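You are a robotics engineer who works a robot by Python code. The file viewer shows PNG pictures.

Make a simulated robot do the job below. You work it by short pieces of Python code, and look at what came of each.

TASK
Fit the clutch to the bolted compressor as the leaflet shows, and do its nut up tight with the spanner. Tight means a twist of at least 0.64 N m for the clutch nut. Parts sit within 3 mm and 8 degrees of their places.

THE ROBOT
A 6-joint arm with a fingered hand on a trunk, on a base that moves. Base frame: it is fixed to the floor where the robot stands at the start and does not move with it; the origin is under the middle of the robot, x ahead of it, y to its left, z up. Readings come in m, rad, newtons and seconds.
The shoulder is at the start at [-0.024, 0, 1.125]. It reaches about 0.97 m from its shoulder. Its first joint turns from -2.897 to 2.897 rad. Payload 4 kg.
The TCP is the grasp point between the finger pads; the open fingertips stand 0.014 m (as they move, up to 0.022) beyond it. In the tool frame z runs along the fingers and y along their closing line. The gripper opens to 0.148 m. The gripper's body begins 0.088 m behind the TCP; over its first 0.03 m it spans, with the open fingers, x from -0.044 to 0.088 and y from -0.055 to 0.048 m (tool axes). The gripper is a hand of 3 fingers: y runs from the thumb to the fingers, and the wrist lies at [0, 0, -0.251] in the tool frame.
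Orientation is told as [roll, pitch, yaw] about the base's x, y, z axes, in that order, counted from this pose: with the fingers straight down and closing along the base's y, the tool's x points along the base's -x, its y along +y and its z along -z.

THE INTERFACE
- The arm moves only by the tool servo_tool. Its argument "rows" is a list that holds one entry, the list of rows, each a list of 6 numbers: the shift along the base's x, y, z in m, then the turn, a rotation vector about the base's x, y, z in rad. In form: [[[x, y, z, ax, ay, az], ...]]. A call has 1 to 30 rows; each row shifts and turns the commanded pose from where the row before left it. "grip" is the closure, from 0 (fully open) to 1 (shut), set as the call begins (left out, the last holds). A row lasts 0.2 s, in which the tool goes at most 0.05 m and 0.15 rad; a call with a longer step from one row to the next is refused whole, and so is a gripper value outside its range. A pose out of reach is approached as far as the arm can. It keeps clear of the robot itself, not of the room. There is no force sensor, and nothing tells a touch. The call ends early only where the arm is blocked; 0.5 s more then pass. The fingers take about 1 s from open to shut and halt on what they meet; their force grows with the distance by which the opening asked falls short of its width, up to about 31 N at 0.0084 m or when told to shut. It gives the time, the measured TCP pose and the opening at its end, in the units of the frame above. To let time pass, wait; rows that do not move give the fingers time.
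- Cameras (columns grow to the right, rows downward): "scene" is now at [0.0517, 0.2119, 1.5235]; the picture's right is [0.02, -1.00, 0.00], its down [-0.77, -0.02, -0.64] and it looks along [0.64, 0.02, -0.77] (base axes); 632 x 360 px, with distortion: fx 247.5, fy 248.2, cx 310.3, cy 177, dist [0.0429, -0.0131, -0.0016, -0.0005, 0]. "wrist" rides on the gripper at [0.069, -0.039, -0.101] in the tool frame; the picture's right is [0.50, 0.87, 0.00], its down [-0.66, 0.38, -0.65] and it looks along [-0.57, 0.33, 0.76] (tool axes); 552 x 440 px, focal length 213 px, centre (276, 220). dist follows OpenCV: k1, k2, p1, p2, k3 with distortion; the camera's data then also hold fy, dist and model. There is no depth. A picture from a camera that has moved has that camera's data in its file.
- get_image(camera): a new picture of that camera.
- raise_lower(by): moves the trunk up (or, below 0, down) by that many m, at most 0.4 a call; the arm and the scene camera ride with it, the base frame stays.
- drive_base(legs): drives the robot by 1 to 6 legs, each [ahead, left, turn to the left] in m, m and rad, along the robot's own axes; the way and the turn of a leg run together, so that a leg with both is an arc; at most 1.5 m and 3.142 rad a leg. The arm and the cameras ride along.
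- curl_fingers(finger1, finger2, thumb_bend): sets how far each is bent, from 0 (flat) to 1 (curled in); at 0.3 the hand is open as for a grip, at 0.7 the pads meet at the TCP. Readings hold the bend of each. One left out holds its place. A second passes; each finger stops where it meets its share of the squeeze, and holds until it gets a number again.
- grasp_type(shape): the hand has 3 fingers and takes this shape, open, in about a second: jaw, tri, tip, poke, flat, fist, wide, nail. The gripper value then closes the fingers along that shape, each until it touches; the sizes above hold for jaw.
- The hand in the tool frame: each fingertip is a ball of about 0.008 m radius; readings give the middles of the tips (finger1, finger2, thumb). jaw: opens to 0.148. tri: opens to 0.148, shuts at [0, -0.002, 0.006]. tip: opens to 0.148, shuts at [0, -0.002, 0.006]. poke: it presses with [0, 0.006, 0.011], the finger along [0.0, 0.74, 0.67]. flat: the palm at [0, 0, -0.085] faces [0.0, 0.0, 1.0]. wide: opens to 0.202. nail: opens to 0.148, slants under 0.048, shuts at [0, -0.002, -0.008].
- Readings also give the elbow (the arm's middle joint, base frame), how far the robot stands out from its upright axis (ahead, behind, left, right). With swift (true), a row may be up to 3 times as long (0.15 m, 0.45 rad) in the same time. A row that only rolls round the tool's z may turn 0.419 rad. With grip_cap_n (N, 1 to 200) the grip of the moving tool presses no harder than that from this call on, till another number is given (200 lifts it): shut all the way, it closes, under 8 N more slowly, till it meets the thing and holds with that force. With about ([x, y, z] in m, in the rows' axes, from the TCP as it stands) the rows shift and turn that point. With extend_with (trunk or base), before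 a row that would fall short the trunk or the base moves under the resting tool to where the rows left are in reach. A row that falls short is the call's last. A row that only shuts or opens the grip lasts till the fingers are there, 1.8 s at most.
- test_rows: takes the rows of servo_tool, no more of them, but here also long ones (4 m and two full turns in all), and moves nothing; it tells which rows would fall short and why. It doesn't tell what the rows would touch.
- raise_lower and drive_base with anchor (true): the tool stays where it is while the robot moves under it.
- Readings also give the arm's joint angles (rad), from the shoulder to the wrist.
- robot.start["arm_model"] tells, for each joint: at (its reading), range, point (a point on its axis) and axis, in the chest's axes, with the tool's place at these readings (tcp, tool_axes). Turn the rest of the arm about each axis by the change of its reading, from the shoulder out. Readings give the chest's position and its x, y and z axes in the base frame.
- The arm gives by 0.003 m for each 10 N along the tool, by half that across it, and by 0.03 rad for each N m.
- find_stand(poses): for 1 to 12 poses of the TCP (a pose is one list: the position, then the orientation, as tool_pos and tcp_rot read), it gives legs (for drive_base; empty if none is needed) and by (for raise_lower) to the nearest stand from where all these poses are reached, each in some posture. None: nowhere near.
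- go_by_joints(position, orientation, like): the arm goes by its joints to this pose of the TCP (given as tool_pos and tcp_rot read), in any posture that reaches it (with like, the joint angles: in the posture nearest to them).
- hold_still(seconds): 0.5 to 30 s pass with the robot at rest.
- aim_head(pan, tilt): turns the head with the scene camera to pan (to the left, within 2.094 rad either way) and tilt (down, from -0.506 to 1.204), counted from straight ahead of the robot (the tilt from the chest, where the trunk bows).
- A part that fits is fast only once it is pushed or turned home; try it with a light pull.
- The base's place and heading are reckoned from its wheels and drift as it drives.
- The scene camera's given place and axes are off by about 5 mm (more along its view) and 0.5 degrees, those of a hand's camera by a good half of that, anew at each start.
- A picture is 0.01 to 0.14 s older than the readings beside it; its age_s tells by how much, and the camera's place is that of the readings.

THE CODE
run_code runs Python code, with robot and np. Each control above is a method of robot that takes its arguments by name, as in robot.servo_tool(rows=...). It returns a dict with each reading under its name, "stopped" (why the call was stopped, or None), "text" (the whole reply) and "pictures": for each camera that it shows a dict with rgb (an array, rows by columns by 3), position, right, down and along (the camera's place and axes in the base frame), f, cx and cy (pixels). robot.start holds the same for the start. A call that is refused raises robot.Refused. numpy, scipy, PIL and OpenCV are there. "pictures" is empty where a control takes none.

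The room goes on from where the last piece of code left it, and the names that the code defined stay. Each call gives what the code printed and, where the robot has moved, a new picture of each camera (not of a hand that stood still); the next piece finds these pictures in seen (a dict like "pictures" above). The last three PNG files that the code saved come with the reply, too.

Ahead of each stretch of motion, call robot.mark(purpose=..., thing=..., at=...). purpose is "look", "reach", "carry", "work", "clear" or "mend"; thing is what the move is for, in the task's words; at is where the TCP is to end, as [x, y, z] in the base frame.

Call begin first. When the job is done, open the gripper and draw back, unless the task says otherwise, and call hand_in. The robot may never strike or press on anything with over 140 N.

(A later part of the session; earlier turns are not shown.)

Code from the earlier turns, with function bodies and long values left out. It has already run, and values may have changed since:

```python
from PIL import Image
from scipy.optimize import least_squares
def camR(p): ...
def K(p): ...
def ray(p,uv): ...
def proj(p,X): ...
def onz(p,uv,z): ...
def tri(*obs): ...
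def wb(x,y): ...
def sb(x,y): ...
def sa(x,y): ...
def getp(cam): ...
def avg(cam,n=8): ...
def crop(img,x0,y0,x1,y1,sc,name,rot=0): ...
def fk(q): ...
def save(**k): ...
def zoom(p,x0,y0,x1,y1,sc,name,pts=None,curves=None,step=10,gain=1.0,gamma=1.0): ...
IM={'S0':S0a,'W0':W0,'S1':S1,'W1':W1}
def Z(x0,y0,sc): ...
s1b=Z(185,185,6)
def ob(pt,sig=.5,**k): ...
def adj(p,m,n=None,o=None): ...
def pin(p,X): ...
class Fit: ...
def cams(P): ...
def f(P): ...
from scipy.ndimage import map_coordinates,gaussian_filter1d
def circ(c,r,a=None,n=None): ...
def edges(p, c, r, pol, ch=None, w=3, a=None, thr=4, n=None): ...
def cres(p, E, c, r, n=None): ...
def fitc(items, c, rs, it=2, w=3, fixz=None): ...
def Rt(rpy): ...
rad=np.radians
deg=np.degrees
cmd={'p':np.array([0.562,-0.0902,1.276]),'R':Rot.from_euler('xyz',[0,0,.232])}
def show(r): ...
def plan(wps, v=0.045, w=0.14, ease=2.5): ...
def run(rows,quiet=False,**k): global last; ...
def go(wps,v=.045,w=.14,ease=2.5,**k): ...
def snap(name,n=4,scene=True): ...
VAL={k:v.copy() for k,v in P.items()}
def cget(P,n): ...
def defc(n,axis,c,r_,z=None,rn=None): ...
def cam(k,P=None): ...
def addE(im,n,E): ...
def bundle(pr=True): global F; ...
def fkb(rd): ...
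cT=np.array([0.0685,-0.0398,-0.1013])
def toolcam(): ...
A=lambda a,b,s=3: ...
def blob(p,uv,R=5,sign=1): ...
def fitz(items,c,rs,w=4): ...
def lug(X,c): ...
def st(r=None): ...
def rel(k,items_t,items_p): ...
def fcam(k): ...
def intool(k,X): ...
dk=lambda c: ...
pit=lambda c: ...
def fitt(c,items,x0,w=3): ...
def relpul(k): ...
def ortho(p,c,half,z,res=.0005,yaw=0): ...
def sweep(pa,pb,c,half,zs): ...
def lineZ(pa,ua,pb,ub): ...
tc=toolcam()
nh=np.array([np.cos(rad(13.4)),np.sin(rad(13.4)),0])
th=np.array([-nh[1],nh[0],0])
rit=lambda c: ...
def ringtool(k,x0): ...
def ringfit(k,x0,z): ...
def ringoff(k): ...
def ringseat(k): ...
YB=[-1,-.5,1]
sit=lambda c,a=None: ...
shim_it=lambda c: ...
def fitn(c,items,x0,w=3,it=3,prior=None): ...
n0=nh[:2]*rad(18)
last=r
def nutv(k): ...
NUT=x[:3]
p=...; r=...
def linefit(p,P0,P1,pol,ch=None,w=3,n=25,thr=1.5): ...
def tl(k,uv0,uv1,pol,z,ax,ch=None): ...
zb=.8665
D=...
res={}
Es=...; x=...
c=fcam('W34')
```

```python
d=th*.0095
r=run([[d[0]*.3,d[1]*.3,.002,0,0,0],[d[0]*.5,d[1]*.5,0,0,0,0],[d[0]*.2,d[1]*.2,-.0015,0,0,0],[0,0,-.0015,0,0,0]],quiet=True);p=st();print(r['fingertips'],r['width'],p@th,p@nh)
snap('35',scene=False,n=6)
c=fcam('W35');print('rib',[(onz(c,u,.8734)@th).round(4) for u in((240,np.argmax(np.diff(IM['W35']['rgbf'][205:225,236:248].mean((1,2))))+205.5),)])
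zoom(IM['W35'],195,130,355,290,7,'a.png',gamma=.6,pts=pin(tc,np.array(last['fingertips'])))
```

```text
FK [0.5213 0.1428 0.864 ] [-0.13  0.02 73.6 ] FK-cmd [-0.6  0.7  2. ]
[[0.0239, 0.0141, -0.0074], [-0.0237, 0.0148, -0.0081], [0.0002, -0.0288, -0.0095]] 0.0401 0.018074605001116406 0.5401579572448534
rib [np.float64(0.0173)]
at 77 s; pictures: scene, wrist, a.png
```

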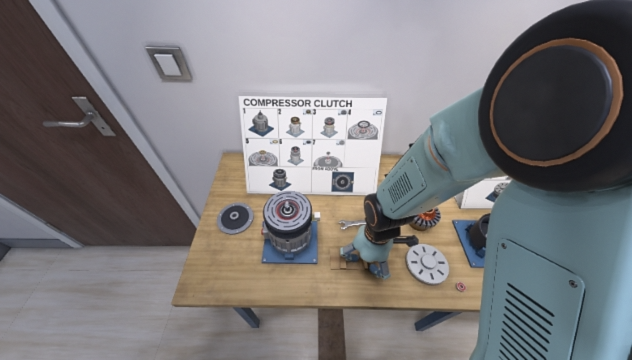

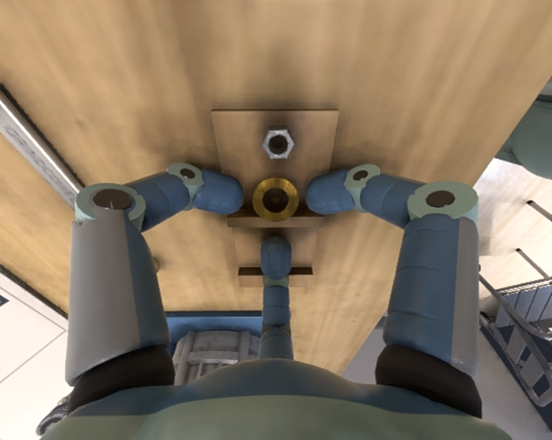

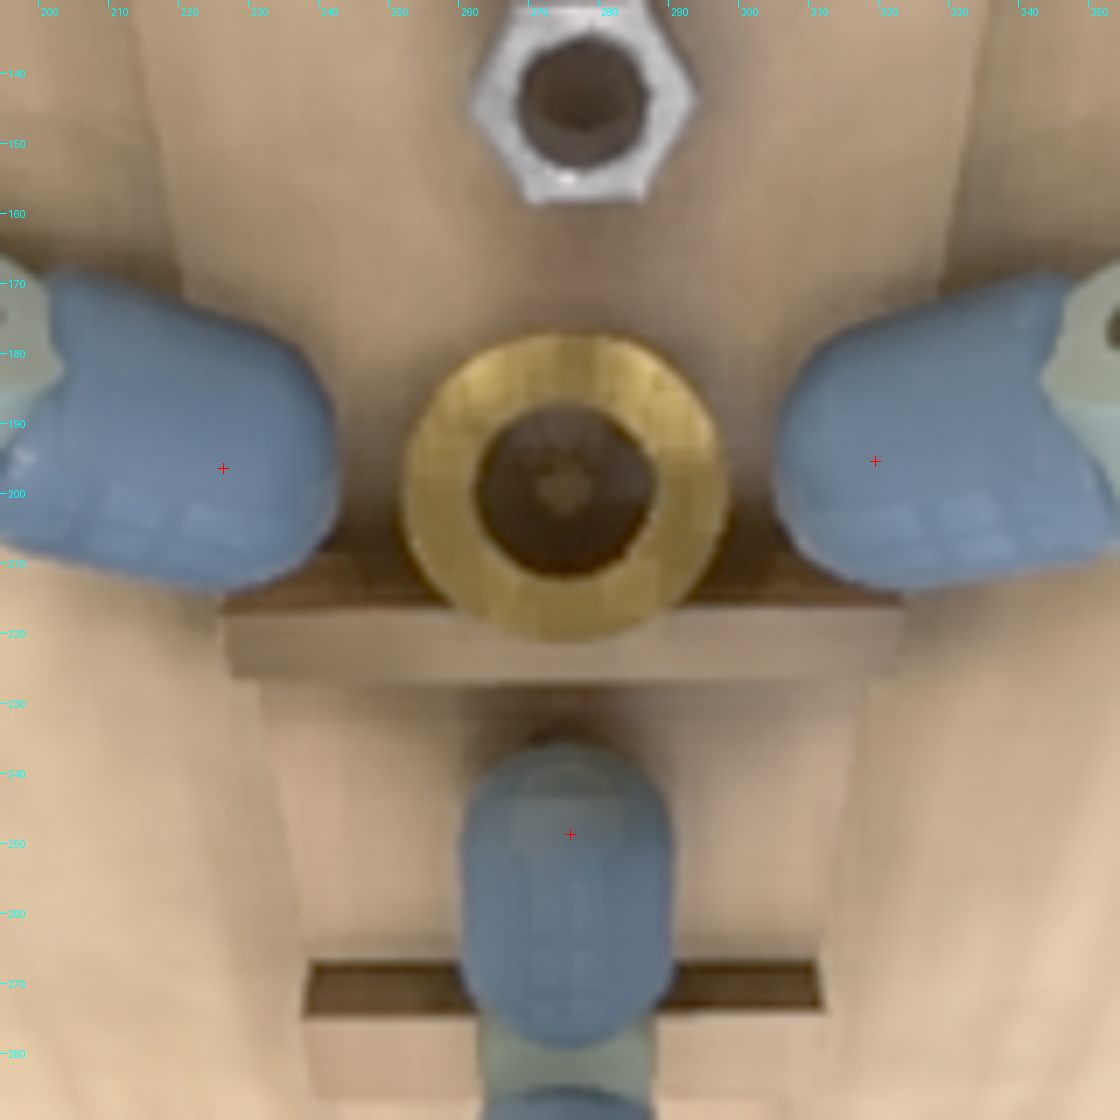

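```python
r=run([[0,0,.0014,0,0,0]],quiet=True);st()
r=run([[0]*6],grip=.87,grip_cap_n=6);st()
snap('36',scene=False,n=4)
zoom(IM['W36'],215,150,335,260,9,'a.png',gamma=.6,pts=pin(tc,np.array(last['fingertips'])))
```

```text
FK [0.5199 0.142  0.8637] [ 0.03  0.19 73.6 ] FK-cmd [-2.  -0.1  0.3]
t 78.5 pos [0.5207, 0.1425, 0.8636] rot [-0.003, 0.002, 1.286] w 0.0263 stopped None
  cmd [0.5219 0.1421 0.8634] yaw [ 0.   0.  73.4] err mm [-1.2  0.4  0.2] mrad [-3. -2.  5.]
  bend [0.7, 0.72, 0.56] tips [[0.0149, 0.0095, -0.0096], [-0.0137, 0.0075, -0.0095], [-0.0006, -0.0214, -0.0084]] 
  q [-0.18, 0.365, 0.0, 2.372, -0.098, 0.276, -2.351] chest [0.1784, -0.0012, 1.1294]
  FK [0.5205 0.1419 0.8636] [-0.08  0.15 73.7 ] FK-cmd [-1.3 -0.2  0.2]
at 78 s; pictures: scene, wrist, a.png
```

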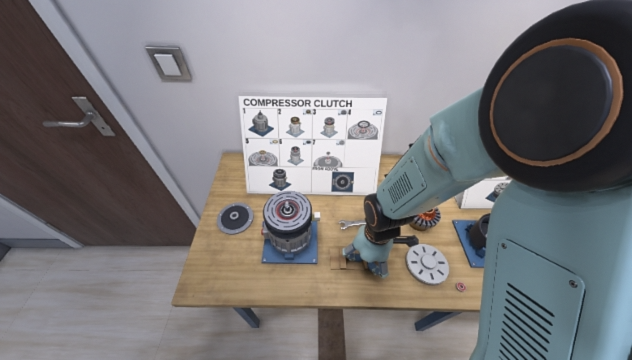

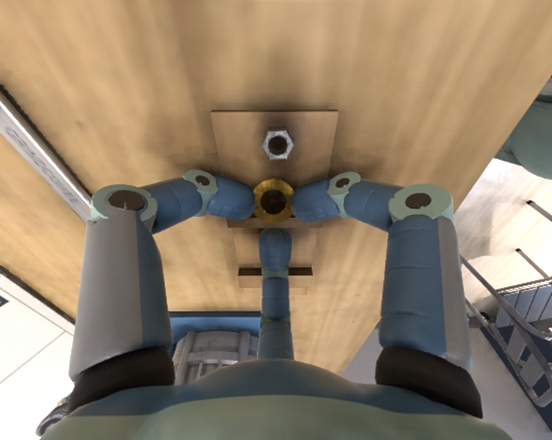

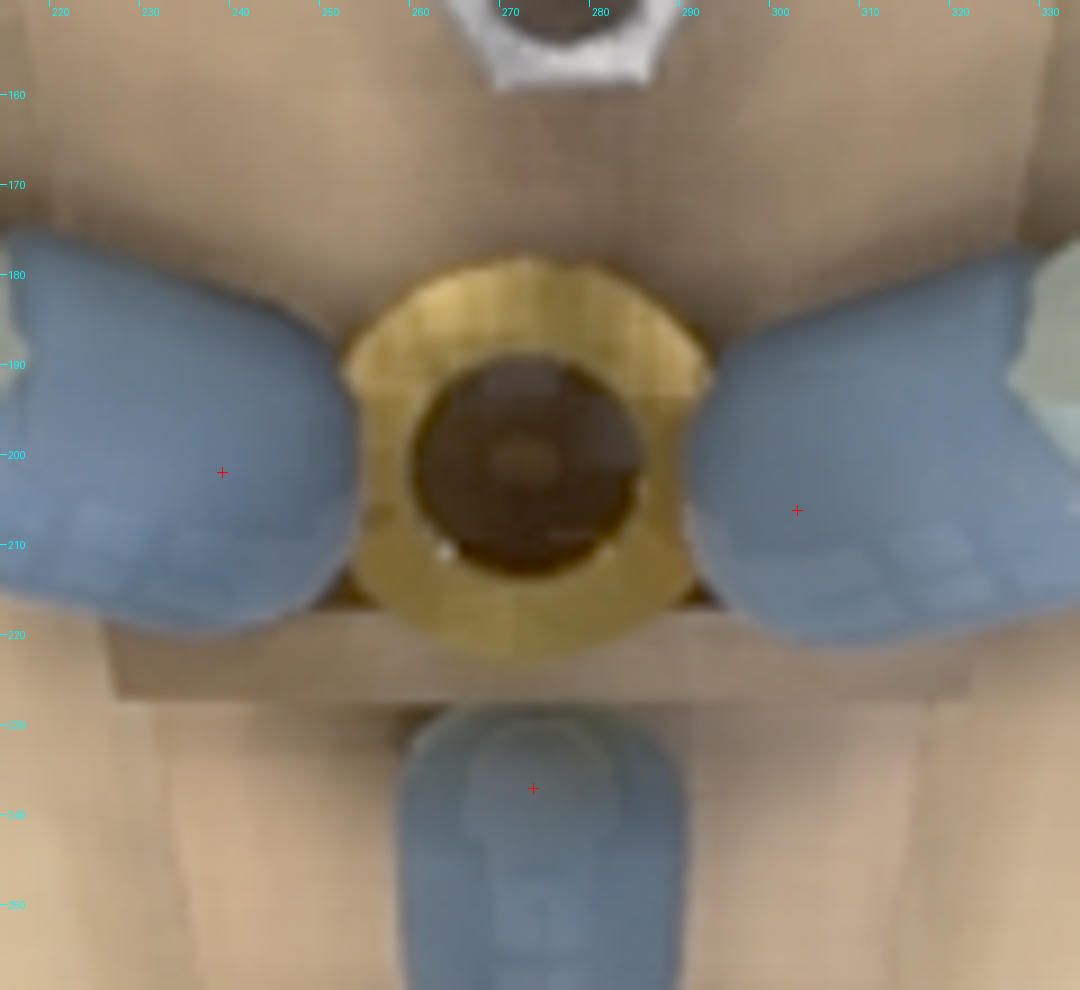

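```python
robot.mark(purpose="carry",thing="shim",at=[0.53,0.357,1.03])
r=run([[0,0,.002,0,0,0],[0,0,.004,0,0,0],[0,0,.006,0,0,0]]);st()
snap('37',scene=False,n=4)
zoom(IM['W37'],215,150,335,260,9,'a.png',gamma=.6,pts=pin(tc,np.array(last['fingertips'])))
```

```text
t 79.6 pos [0.5214, 0.1426, 0.8755] rot [-0.003, 0.003, 1.286] w 0.0218 stopped None
  cmd [0.5219 0.1421 0.8754] yaw [ 0.   0.  73.4] err mm [-0.5  0.5  0.1] mrad [-4. -2.  5.]
  bend [0.71, 0.73, 0.57] tips [[0.0147, 0.0094, -0.0087], [-0.0123, 0.0069, -0.0114], [-0.0002, -0.0187, -0.0092]] 
  q [-0.18, 0.332, 0.0, 2.372, -0.087, 0.309, -2.361] chest [0.1785, -0.001, 1.1294]
  FK [0.5208 0.142  0.8749] [-0.07  0.16 73.63] FK-cmd [-1.  -0.1 -0.5]
at 80 s; pictures: scene, wrist, a.png
```

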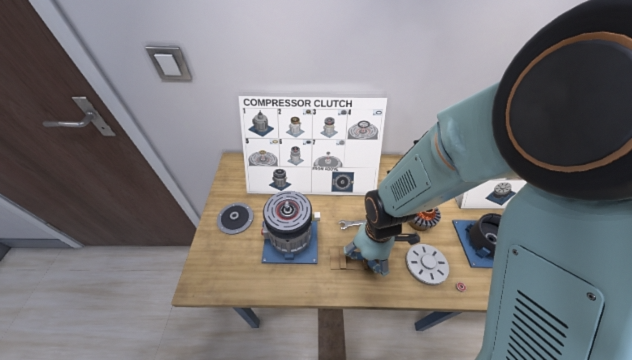

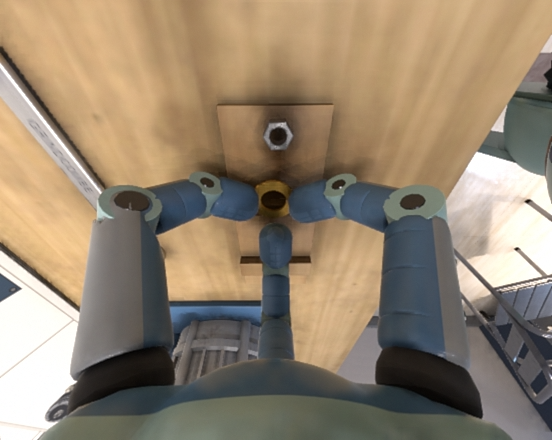

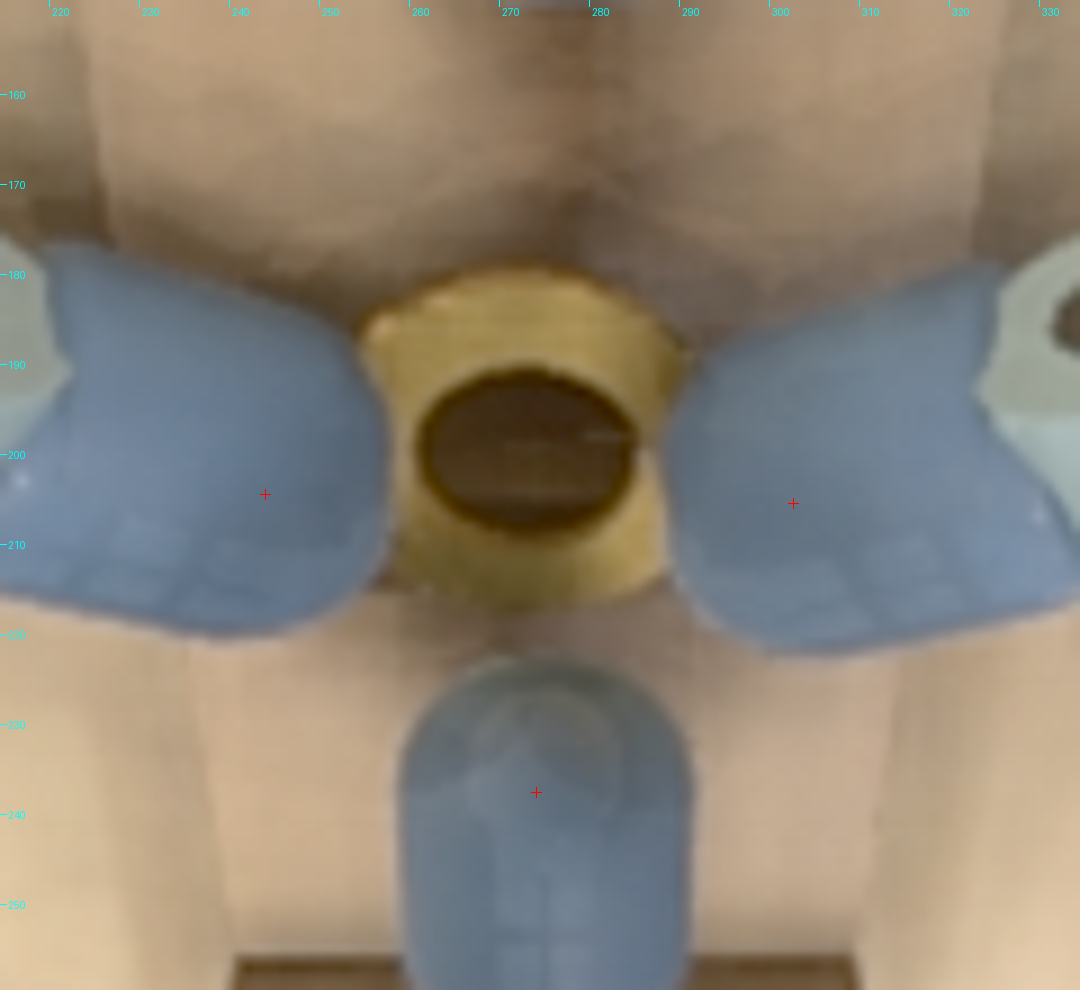

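```python
def shimfit(k,x0=None,t0=None,sh=True):
    c=fcam(k);p,e=fkb(IM[k]['rd'])
    if x0 is None:x0=np.r_[p+Rt(e)@t0,0,0]
    x,Es=fitn(c,[(.0125,1,YB,np.r_[A(240,330),A(65,145)]),(.0071,-1,[-1,-1,0],None)],x0)
    t=intool(k,x[:3]);print(k,'tool',t,'tilt about n,t',deg(x[3:]@nh[:2]).round(1),deg(x[3:]@th[:2]).round(1))
    if sh:zoom(IM[k],235,165,315,235,12,'a.png',gamma=.6,curves=Es)
    return x,t
c=fcam('W37');x37,t37=shimfit('W37',np.r_[onz(c,(273,199.5),.882),0,0])
r=robot.hold_still(seconds=1.0);last=r;show(r)
snap('38',scene=False,n=4);x38,t38=shimfit('W38',x37)
```

```text
fitn [ 0.5233  0.1346  0.8779 -0.0418  0.1119] tilt deg 6.8 [47, 90] 0.299
W37 tool [ 0.0063 -0.0045 -0.003 ] tilt about n,t -0.8 6.8
t 80.6 pos [0.5213, 0.1425, 0.8754] rot [-0.003, 0.002, 1.284] w 0.0185 stopped None
  cmd [0.5219 0.1421 0.8754] yaw [ 0.   0.  73.4] err mm [-0.6  0.4 -0. ] mrad [-3. -2.  3.]
  bend [0.71, 0.73, 0.58] tips [[0.0139, 0.0097, -0.0077], [-0.011, 0.0059, -0.0101], [0.0003, -0.0183, -0.0083]] 
  q [-0.18, 0.333, 0.0, 2.372, -0.087, 0.309, -2.361] chest [0.1784, -0.0011, 1.1294]
fitn [ 0.5224  0.1347  0.8767 -0.0715  0.0864] tilt deg 6.4 [40, 90] 0.343
W38 tool [ 0.0062 -0.0038 -0.0021] tilt about n,t -2.8 5.8
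at 81 s; pictures: scene, wrist, a.png
```

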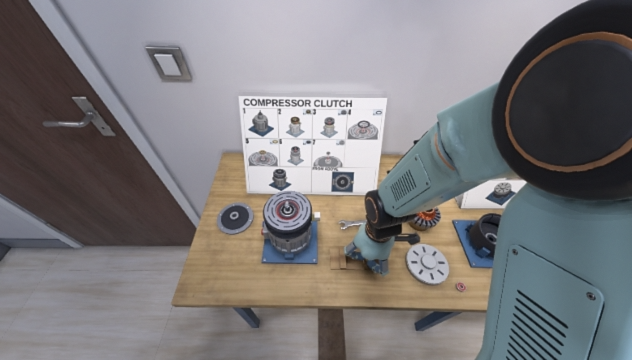

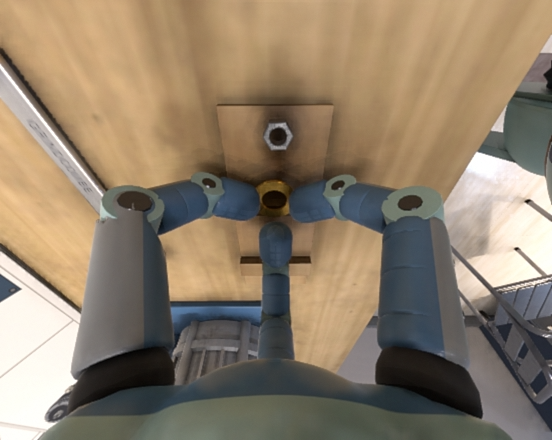

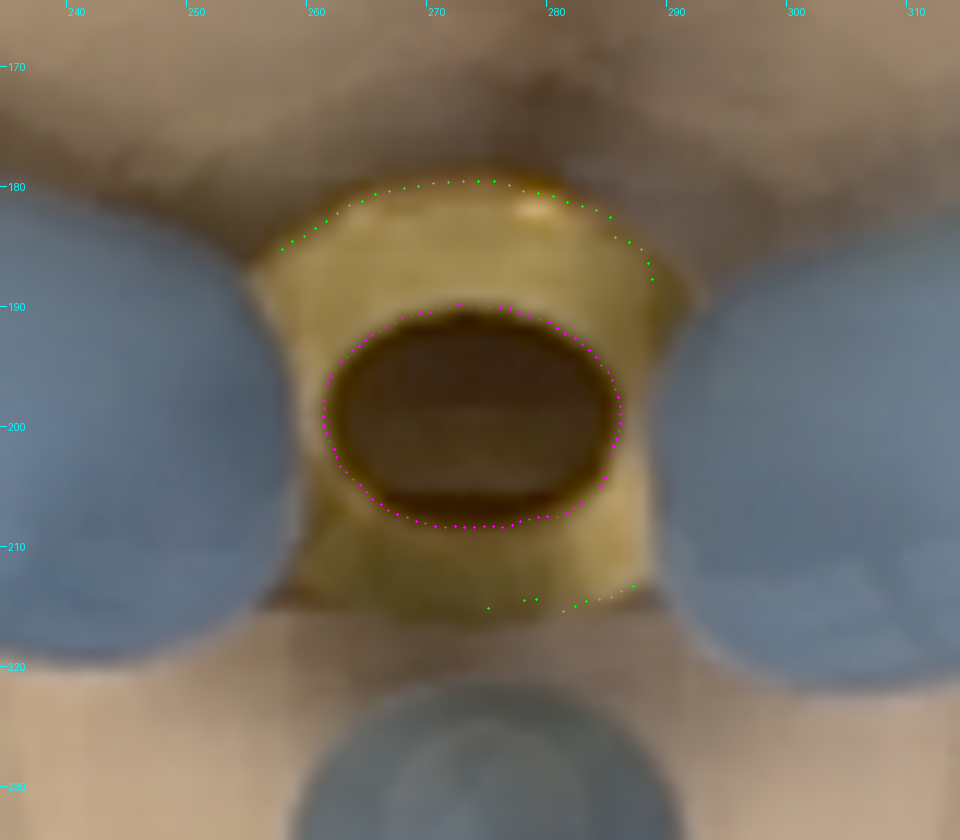

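```python
r=go([([0.522,0.146,0.93],None),([0.524,0.185,1.025],None),([0.527,0.28,1.066],None),([0.5294,0.355,1.064],None),([0.5294,0.3637,1.05],None)],v=.028,ease=3);st()
snap('39',scene=False,n=4)
zoom(IM['W39'],225,130,325,235,10,'a.png',gamma=.6)
```

```text
t 84.2 pos [0.5292, 0.3641, 1.0499] rot [-0.002, 0.003, 1.288] w 0.0188 stopped None
  cmd [0.5294 0.3637 1.05  ] yaw [ 0.   0.  73.4] err mm [-0.2  0.4 -0.1] mrad [-3. -1.  7.]
  bend [0.7, 0.71, 0.58] tips [[0.0155, 0.0098, -0.0078], [-0.0152, 0.0075, -0.009], [0.0003, -0.0183, -0.0083]] 
  q [-0.641, 0.267, 0.0, 1.782, -0.098, 0.991, -1.934] chest [0.1785, -0.001, 1.1294]
  FK [0.5284 0.3638 1.0498] [-0.08  0.22 73.76] FK-cmd [-1.   0.1 -0.2]
at 84 s; pictures: scene, wrist, a.png
```

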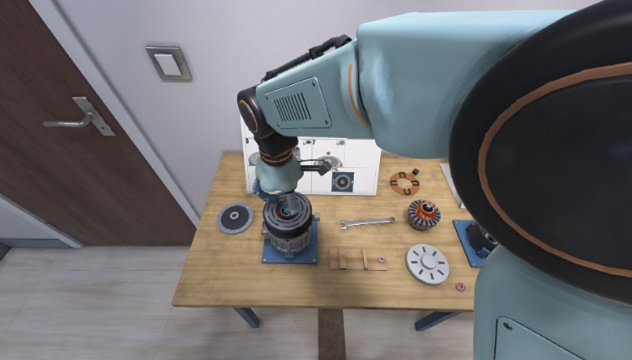

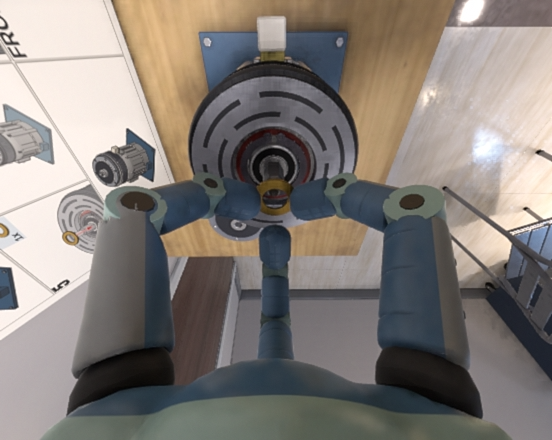

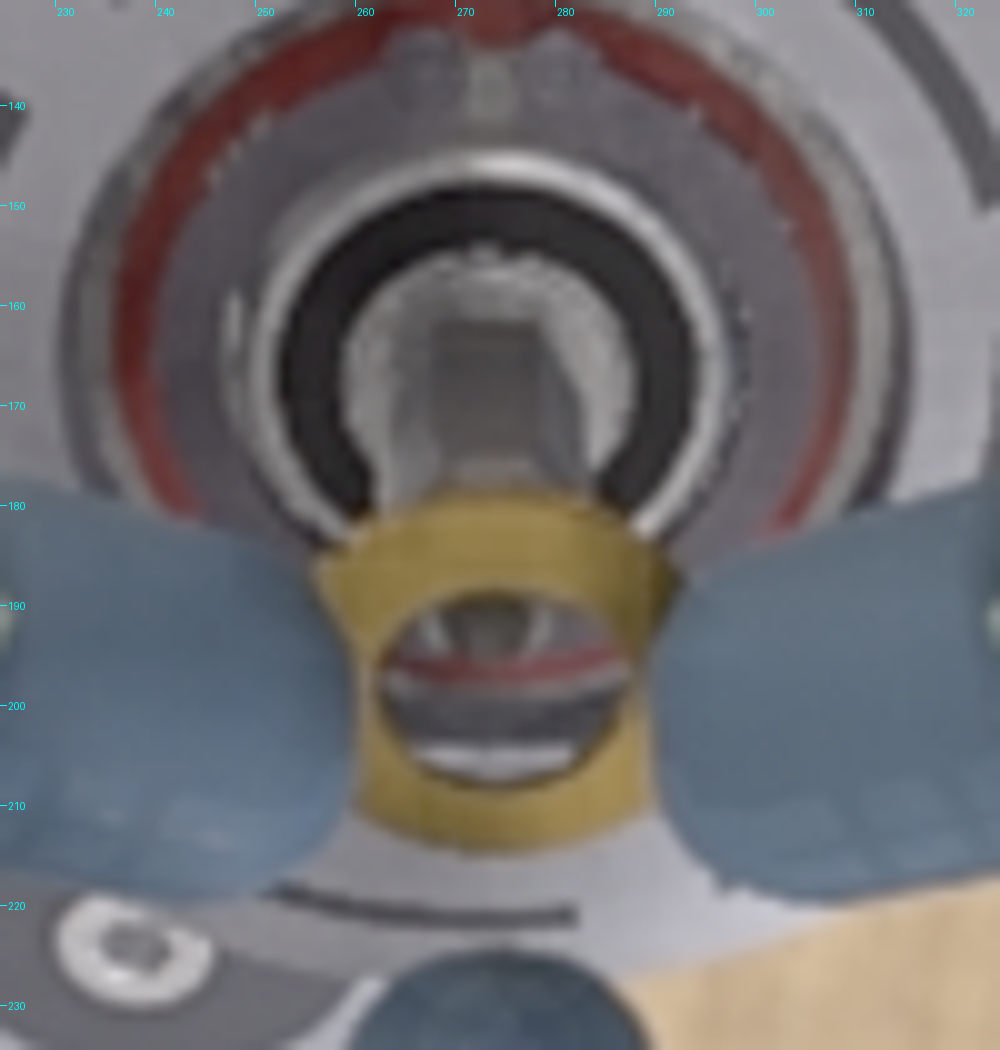

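```python
c=fcam('W35');x,E=fitn(c,[(.0124,1,YB,None),(.0071,-1,[-1,-1,0],None)],res['W34'])
def shimax(k,t0,outer=np.r_[A(235,330),A(65,145)],dkang=np.r_[A(-200,40)]):
    c=fcam(k);p,e=fkb(IM[k]['rd'])
    x,Es=fitn(c,[(.0125,1,YB,outer),(.0071,-1,YB,None)],np.r_[p+Rt(e)@t0,0,0])
    a,Ea=fitz([(c,0,1,None,dkang)],[.53,.3567,1.0125],[VAL['r_darkO'][0]],w=3)
    a2=least_squares(lambda y:cres(c,Ea[0],[*y,1.0128],VAL['r_darkO'][0]),a[:2],x_scale=1e-3,loss='cauchy',f_scale=.3).x
    t=intool(k,x[:3]);print('tool',t,'tilt n,t',deg(x[3:]@nh[:2]).round(1),deg(x[3:]@th[:2]).round(1),'axis',a2,'offset mm',(a2-x[:2])*1e3,'shim z',x[2])
    zoom(IM[k],225,140,325,240,10,'a.png',gamma=.6,curves=Es+Ea+[pin(c,circ([*a2,1.042],.003)),pin(c,circ([*a2,1.030],.0069,A(13.4,373,60)))]);return x,t,a2
x39,t39,a39=shimax('W39',t38)
```

```text
fitn [0.5233 0.132  0.8717 0.305  0.0591] tilt deg 17.8 [75, 90] 0.11
fitn [0.5299 0.3572 1.0503 0.0343 0.0258] tilt deg 2.5 [39, 85] 0.201
fitz [0.5306 0.3579 1.0116] [80] 0.094
tool [ 0.0059 -0.0032 -0.0005] tilt n,t 2.3 1.0 axis [0.5307 0.3575] offset mm [0.821  0.2841] shim z 1.05031755021348
at 84 s; pictures: a.png
```

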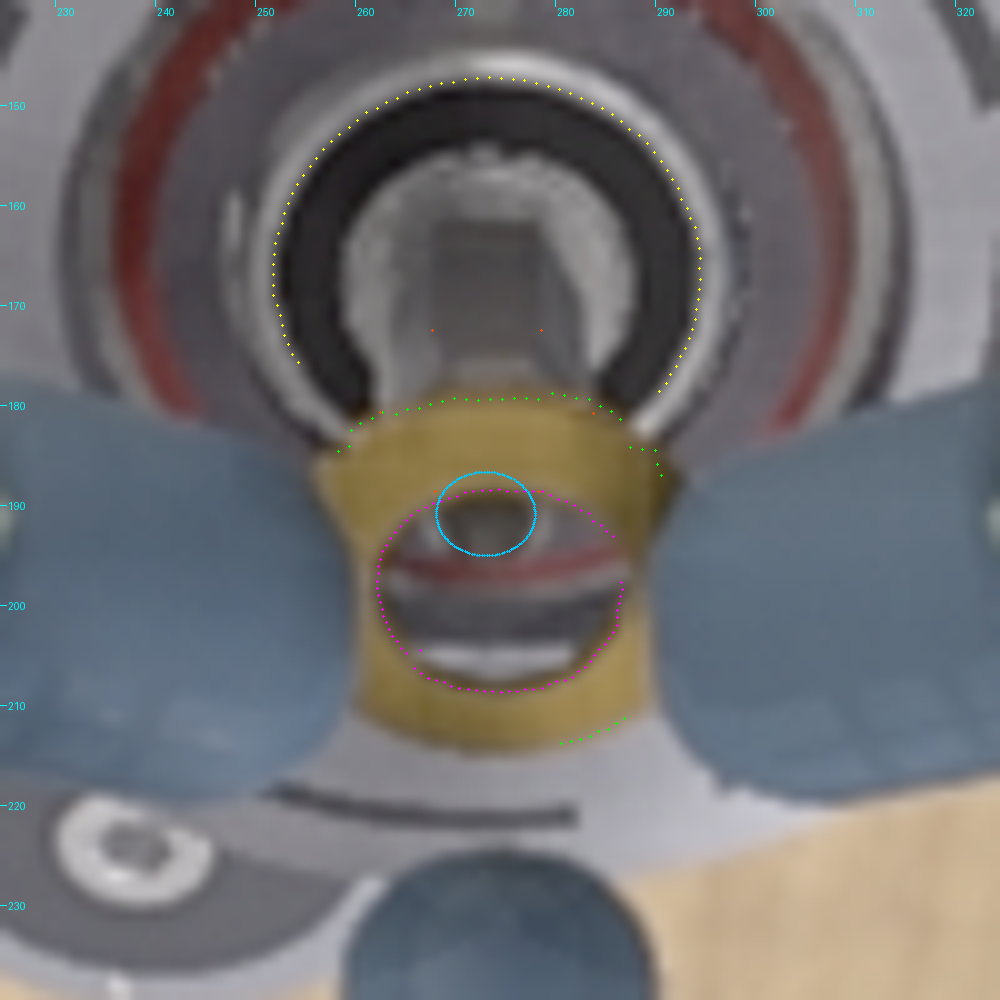

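```python
r=run([[.0007,.0006,-.003,0,0,0],[0,0,-.006,0,0,0],[0,0,-.006,0,0,0],[0,0,-.002,0,0,0]],quiet=True);st()
snap('40',scene=False,n=6)
x40,t40,a40=shimax('W40',t39,dkang=np.r_[A(-125,-25),A(-20,10),A(190,230)])
```

```text
FK [0.5278 0.3643 1.0323] [ 0.01  0.23 73.66] FK-cmd [-2.3 -0.  -0.7]
fitn [0.5293 0.3569 1.0337 0.019  0.0171] tilt deg 1.5 [59, 72] 0.209
fitz [0.5301 0.3572 1.0116] [58] 0.099
tool [ 0.0066 -0.0036 -0.0013] tilt n,t 1.3 0.7 axis [0.5302 0.3567] offset mm [ 0.838  -0.1658] shim z 1.0336930147345107
at 85 s; pictures: scene, wrist, a.png
```

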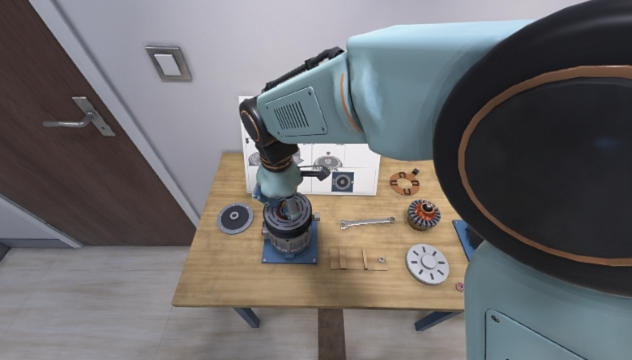

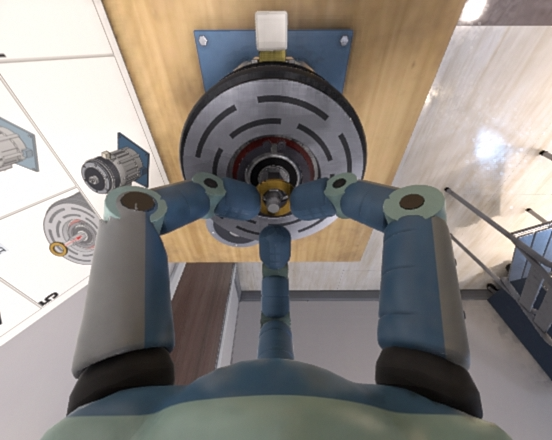

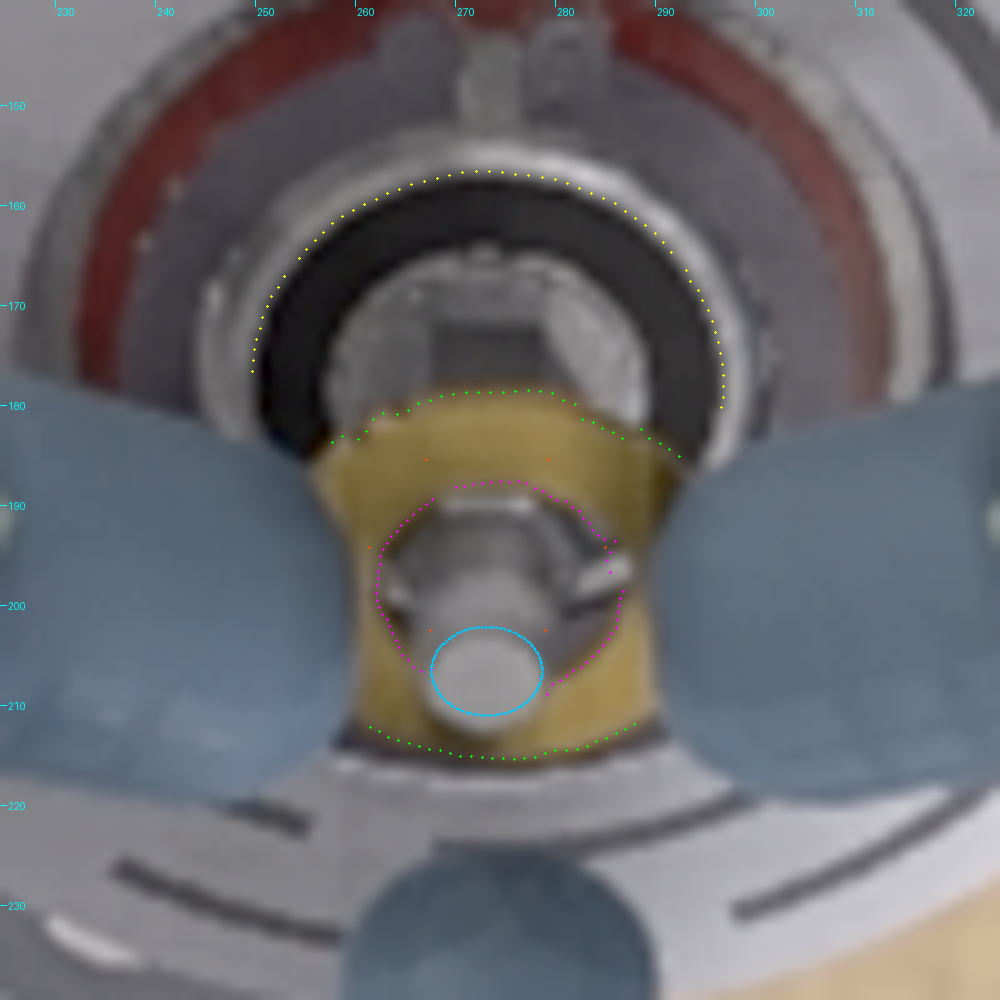

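```python
r=run([[.0009,-.0001,0,0,0,0],[0,0,-.002,0,0,0],[0,0,-.003,0,0,0],[0,0,-.002,0,0,0]],quiet=True);st()
snap('41',scene=False,n=6)
x41,t41,a41=shimax('W41',t40,dkang=np.r_[A(-125,-25),A(-20,0),A(200,230)])
```

```text
FK [0.5296 0.3637 1.0283] [-0.08  0.03 73.65] FK-cmd [-1.4 -0.5  2.3]
fitn [0.5307 0.3572 1.0307 0.1522 0.0937] tilt deg 10.2 [59, 64] 0.37
fitz [0.5306 0.3576 1.0123] [51] 0.098
tool [ 0.006  -0.0029 -0.0024] tilt n,t 9.7 3.2 axis [0.5306 0.3574] offset mm [-0.0615  0.1403] shim z 1.0307284529501515
at 86 s; pictures: scene, wrist, a.png
```

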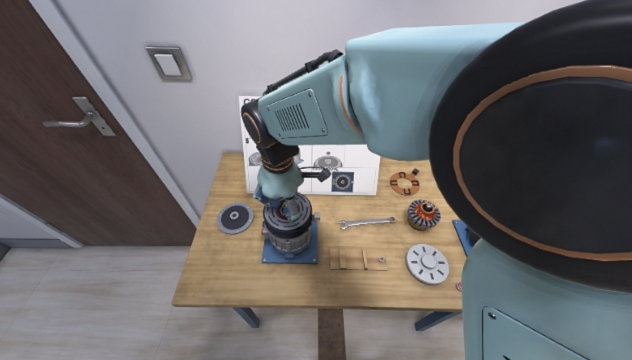

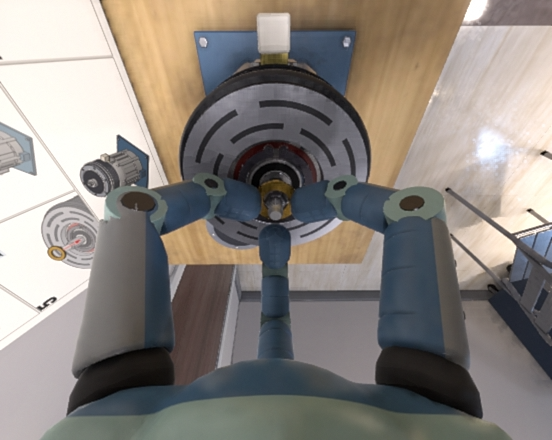

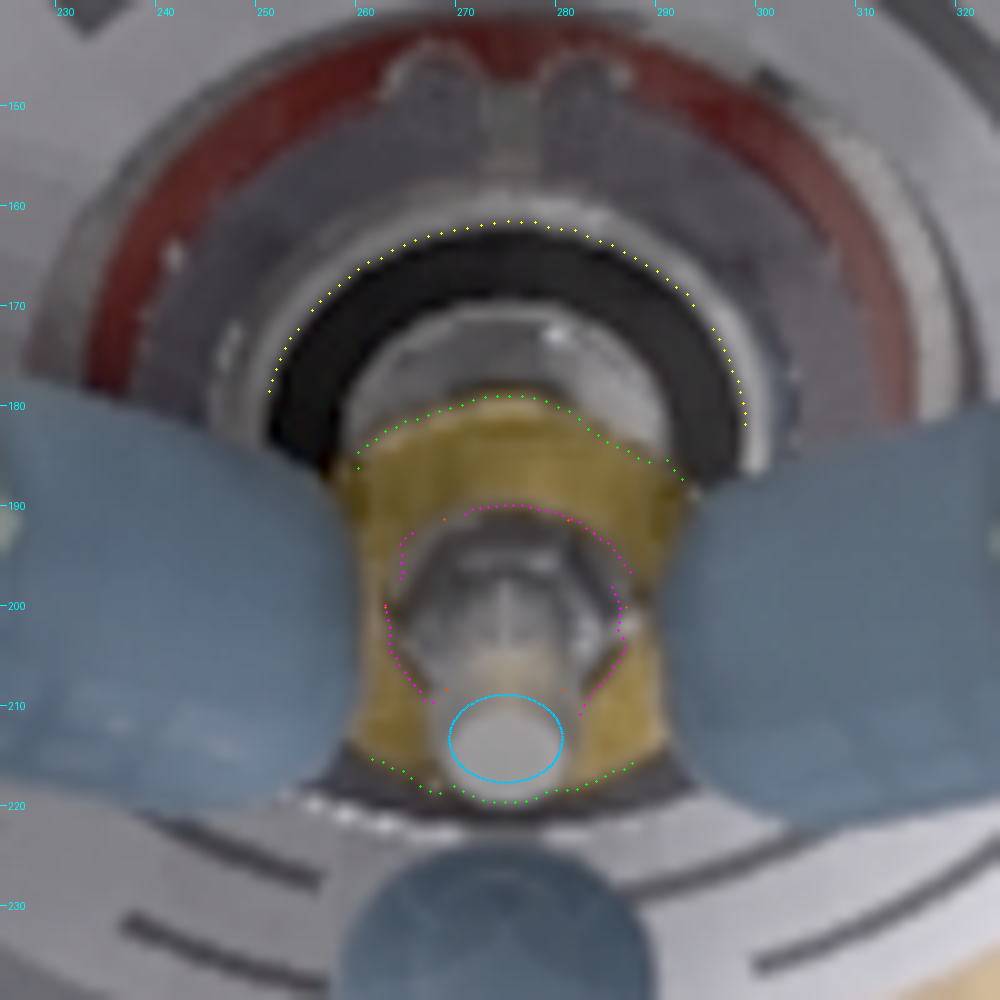

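```python
d=th*.0009
r=run([[0,0,.0015,0,0,0],[d[0],d[1],0,0,0,0],[0,0,0,0,0,0]],quiet=True);st()
snap('42',scene=False,n=6)
x42,t42,a42=shimax('W42',t40,dkang=np.r_[A(-125,-25),A(-20,0),A(200,230)])
```

```text
FK [0.5301 0.3643 1.0274] [-0.13  0.12 73.66] FK-cmd [-0.7 -0.8 -0.1]
fitn [0.5308 0.3594 1.0275 0.1377 0.2044] tilt deg 14.1 [52, 74] 0.28
fitz [0.5309 0.3574 1.0127] [51] 0.085
tool [ 0.0044 -0.0021 -0.0001] tilt n,t 10.4 9.6 axis [0.531  0.3573] offset mm [ 0.1592 -2.1455] shim z 1.027500634348417
at 87 s; pictures: scene, wrist, a.png
```

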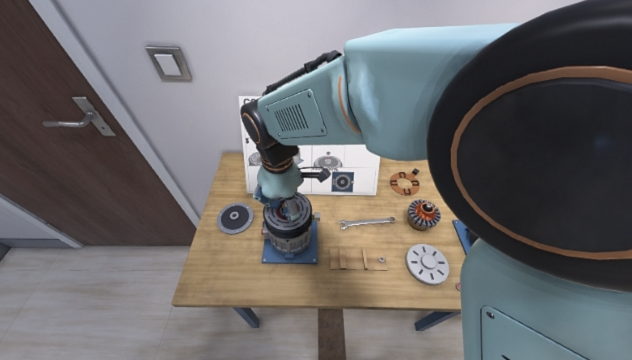

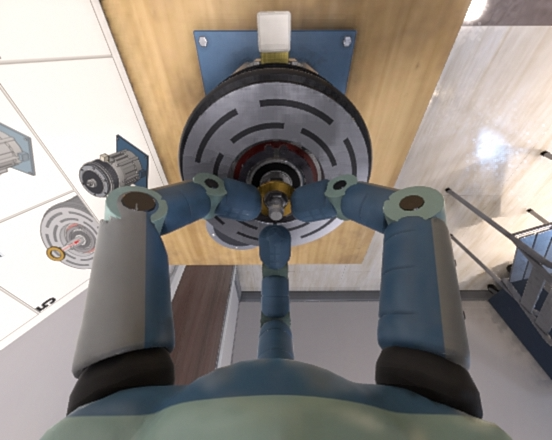

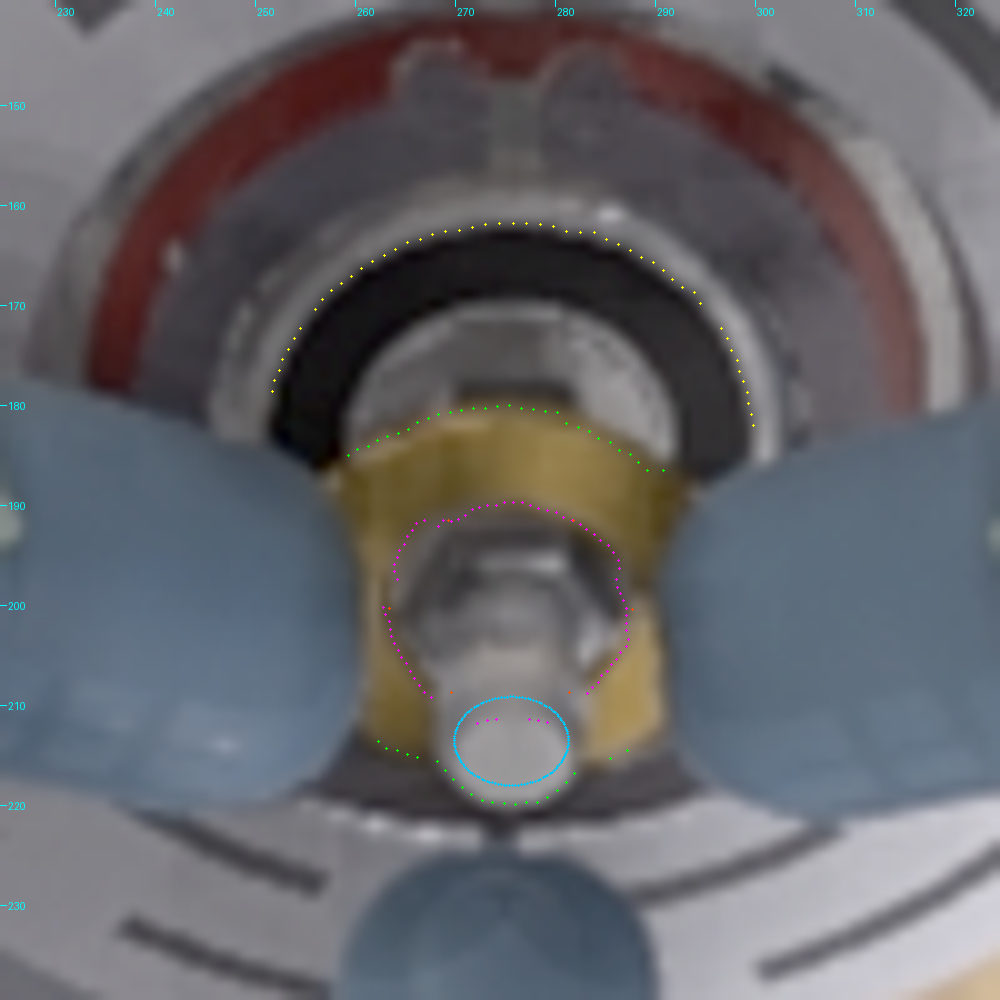

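```python
r=run([[0,0,-.002,0,0,0],[0,0,-.003,0,0,0]],quiet=True);p=st()
if p[2]-cmd['p'][2]<.001:
    r=run([[0,0,-.003,0,0,0],[0,0,-.003,0,0,0],[0,0,-.002,0,0,0]],quiet=True);p=st()
print(r['fingertips'])
snap('43',scene=False,n=6)
zoom(IM['W43'],225,150,325,250,10,'a.png',gamma=.6)
```

```text
FK [0.5293 0.3643 1.0223] [-0.04  0.21 73.61] FK-cmd [-1.5 -0.8 -0.2]
  FK [0.5294 0.3652 1.014 ] [-0.08  0.15 73.71] FK-cmd [-1.4  0.2 -0.5]
[[0.015, 0.0102, -0.0076], [-0.0143, 0.0084, -0.0088], [-0.0001, -0.0183, -0.0082]]
at 89 s; pictures: scene, wrist, a.png
```

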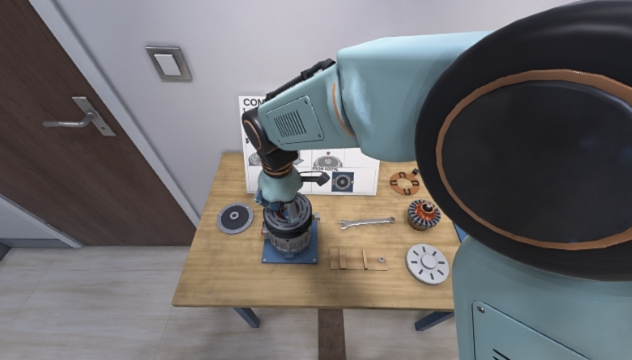

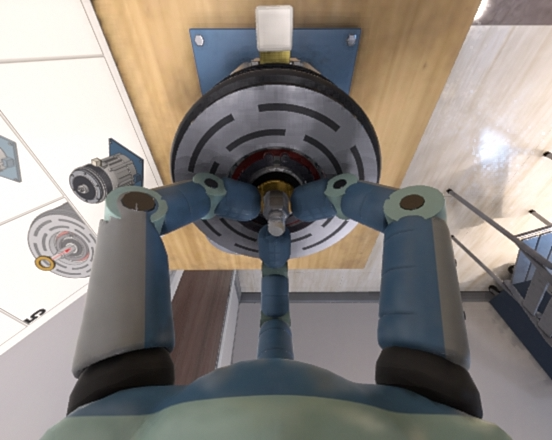

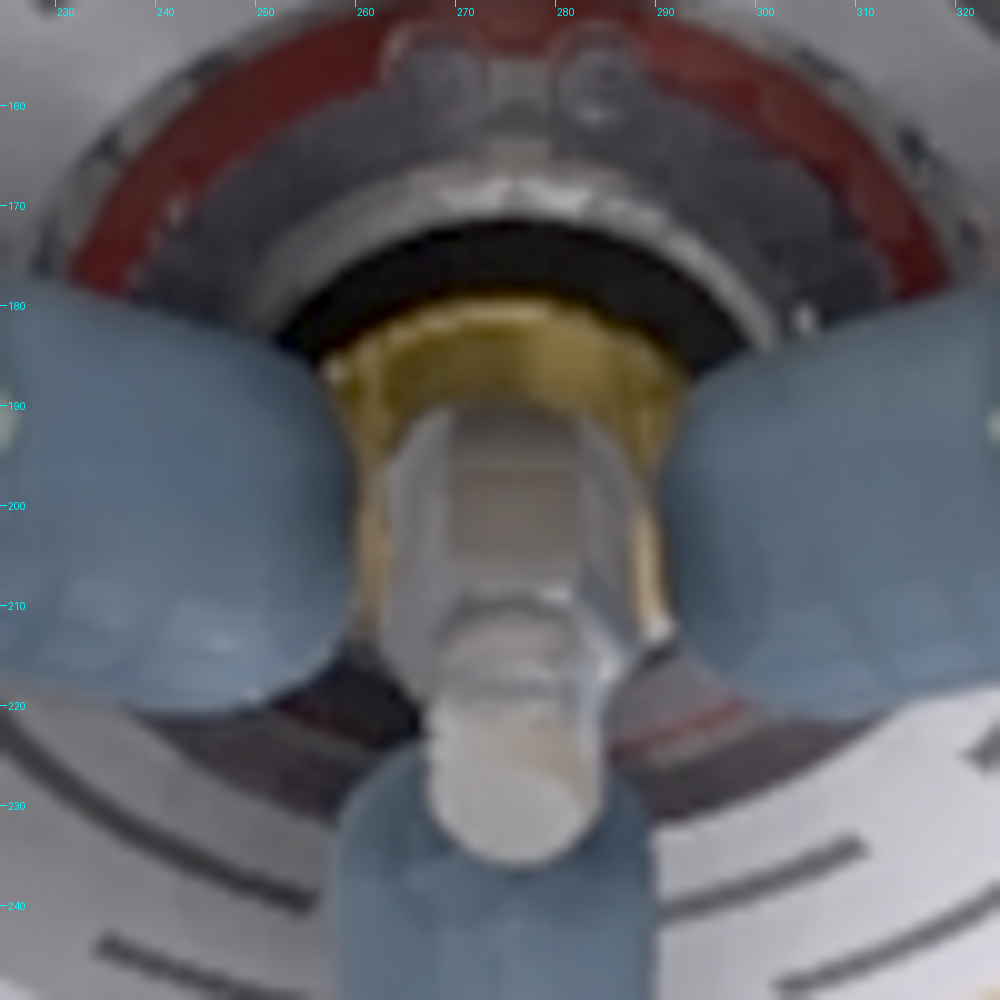

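```python
robot.mark(purpose="clear",thing="shim",at=[0.529,0.365,1.05])
r=run([[0]*6],grip=.74,grip_cap_n=200,quiet=True)
r=go([(cmd['p']+[0,0,.04],None)],v=.02,ease=1.5,quiet=True)
r=robot.grasp_type(shape="jaw");last=r;st()
snap('44',scene=False,n=6);c=fcam('W44')
a,Ea=fitz([(c,0,1,None,A(-215,50))],[.53,.3567,1.0125],[VAL['r_darkO'][0]],w=3)
x,Es=fitn(c,[(.0125,1,YB,A(-215,55))],[*a[:2],1.014,0,0],prior=lambda x:list((x[:2]-a[:2])/.0003)+list(x[3:]/.05));print((x[:3]-a)*1e3)
zoom(IM['W44'],215,115,325,245,8,'a.png',gamma=.6,curves=Es+Ea)
```

```text
FK [0.5293 0.3647 1.0539] [-0.05  0.14 73.64] FK-cmd [-1.5 -0.3 -0.6]
fitz [0.5303 0.3577 1.0113] [89] 0.085
fitn [0.5309 0.3556 1.0176 0.0085 0.016 ] tilt deg 1.0 [90] 0.096
[ 0.6502 -2.1096  6.3009]
at 92 s; pictures: scene, wrist, a.png
```

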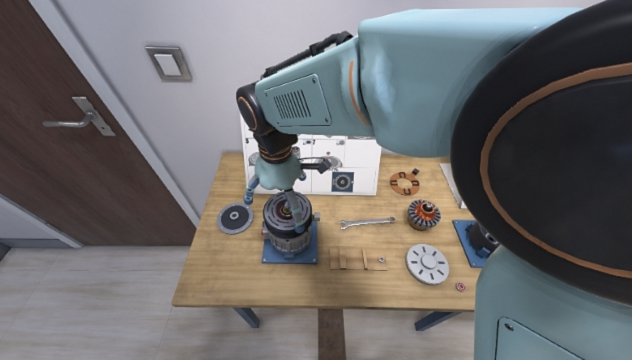

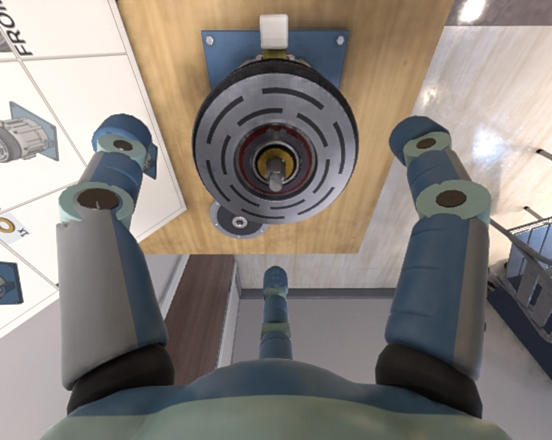

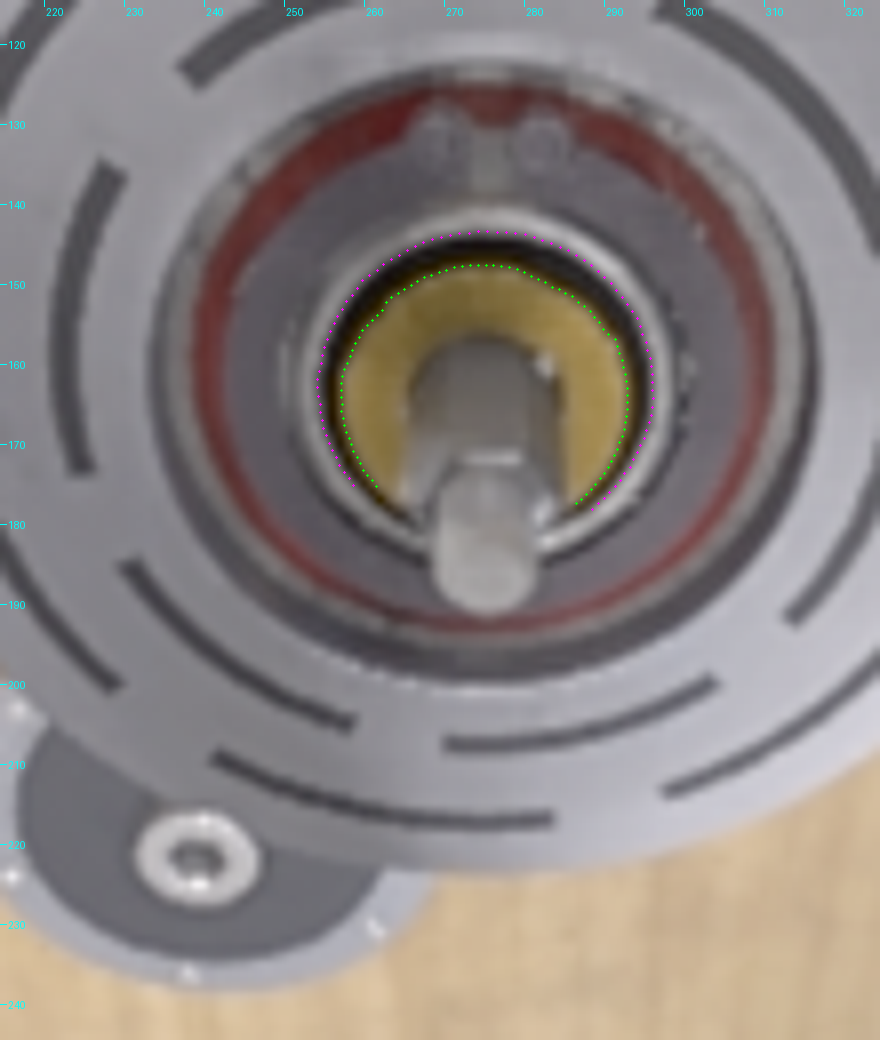

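```python
c8=fcam('W8');c44=fcam('W44');cs1=cam('S1')
h0,e=tri((c8,(141.5,212.5)),(c44,(239.3,221.8)),(cs1,s1b(295,183)));print(h0,e)
hub,E=fitc([(c8,0,-1,None,None),(c44,0,-1,None,None),(cs1,0,-1,None,None)],h0,[.0125],3,w=2)
dsk,E=fitc([(c8,0,1,None,A(60,200)),(c44,0,1,None,A(20,170)),(cs1,0,1,None,None)],[*hub[:2],.870],[.043],3,w=2)
im=ortho(c8,hub,.02,hub[2],.00005,13.4);Image.fromarray(im.clip(0,255).astype(np.uint8)).save('a.png')
q=Z(115,155,9)
for u in[(186,487),(234,482),(296,519),(301,560),(253,568),(190,530)]:
    X=onz(c8,q(*u),hub[2])-hub[:3];print(np.linalg.norm(X[:2]).round(4),(deg(np.arctan2(X[1],X[0]))%60).round(1))
cs=adj(IM['S18'],VAL['mS']);zoom(IM['S18'],250,130,350,230,8,'b.png')
```

```text
[0.5493 0.5402 0.8779] [0.0013, 0.0007, 0.0017]
fit [0.5501 0.5413 0.8781 0.0128] n [90, 90, 90] med 0.384
fit [0.5501 0.5408 0.8676 0.0415] n [47, 49, 90] med 0.323
0.0069 2.9
0.0059 8.6
0.0061 52.1
0.0074 54.7
0.0076 4.3
0.0072 0.9
at 92 s; pictures: a.png, b.png
```

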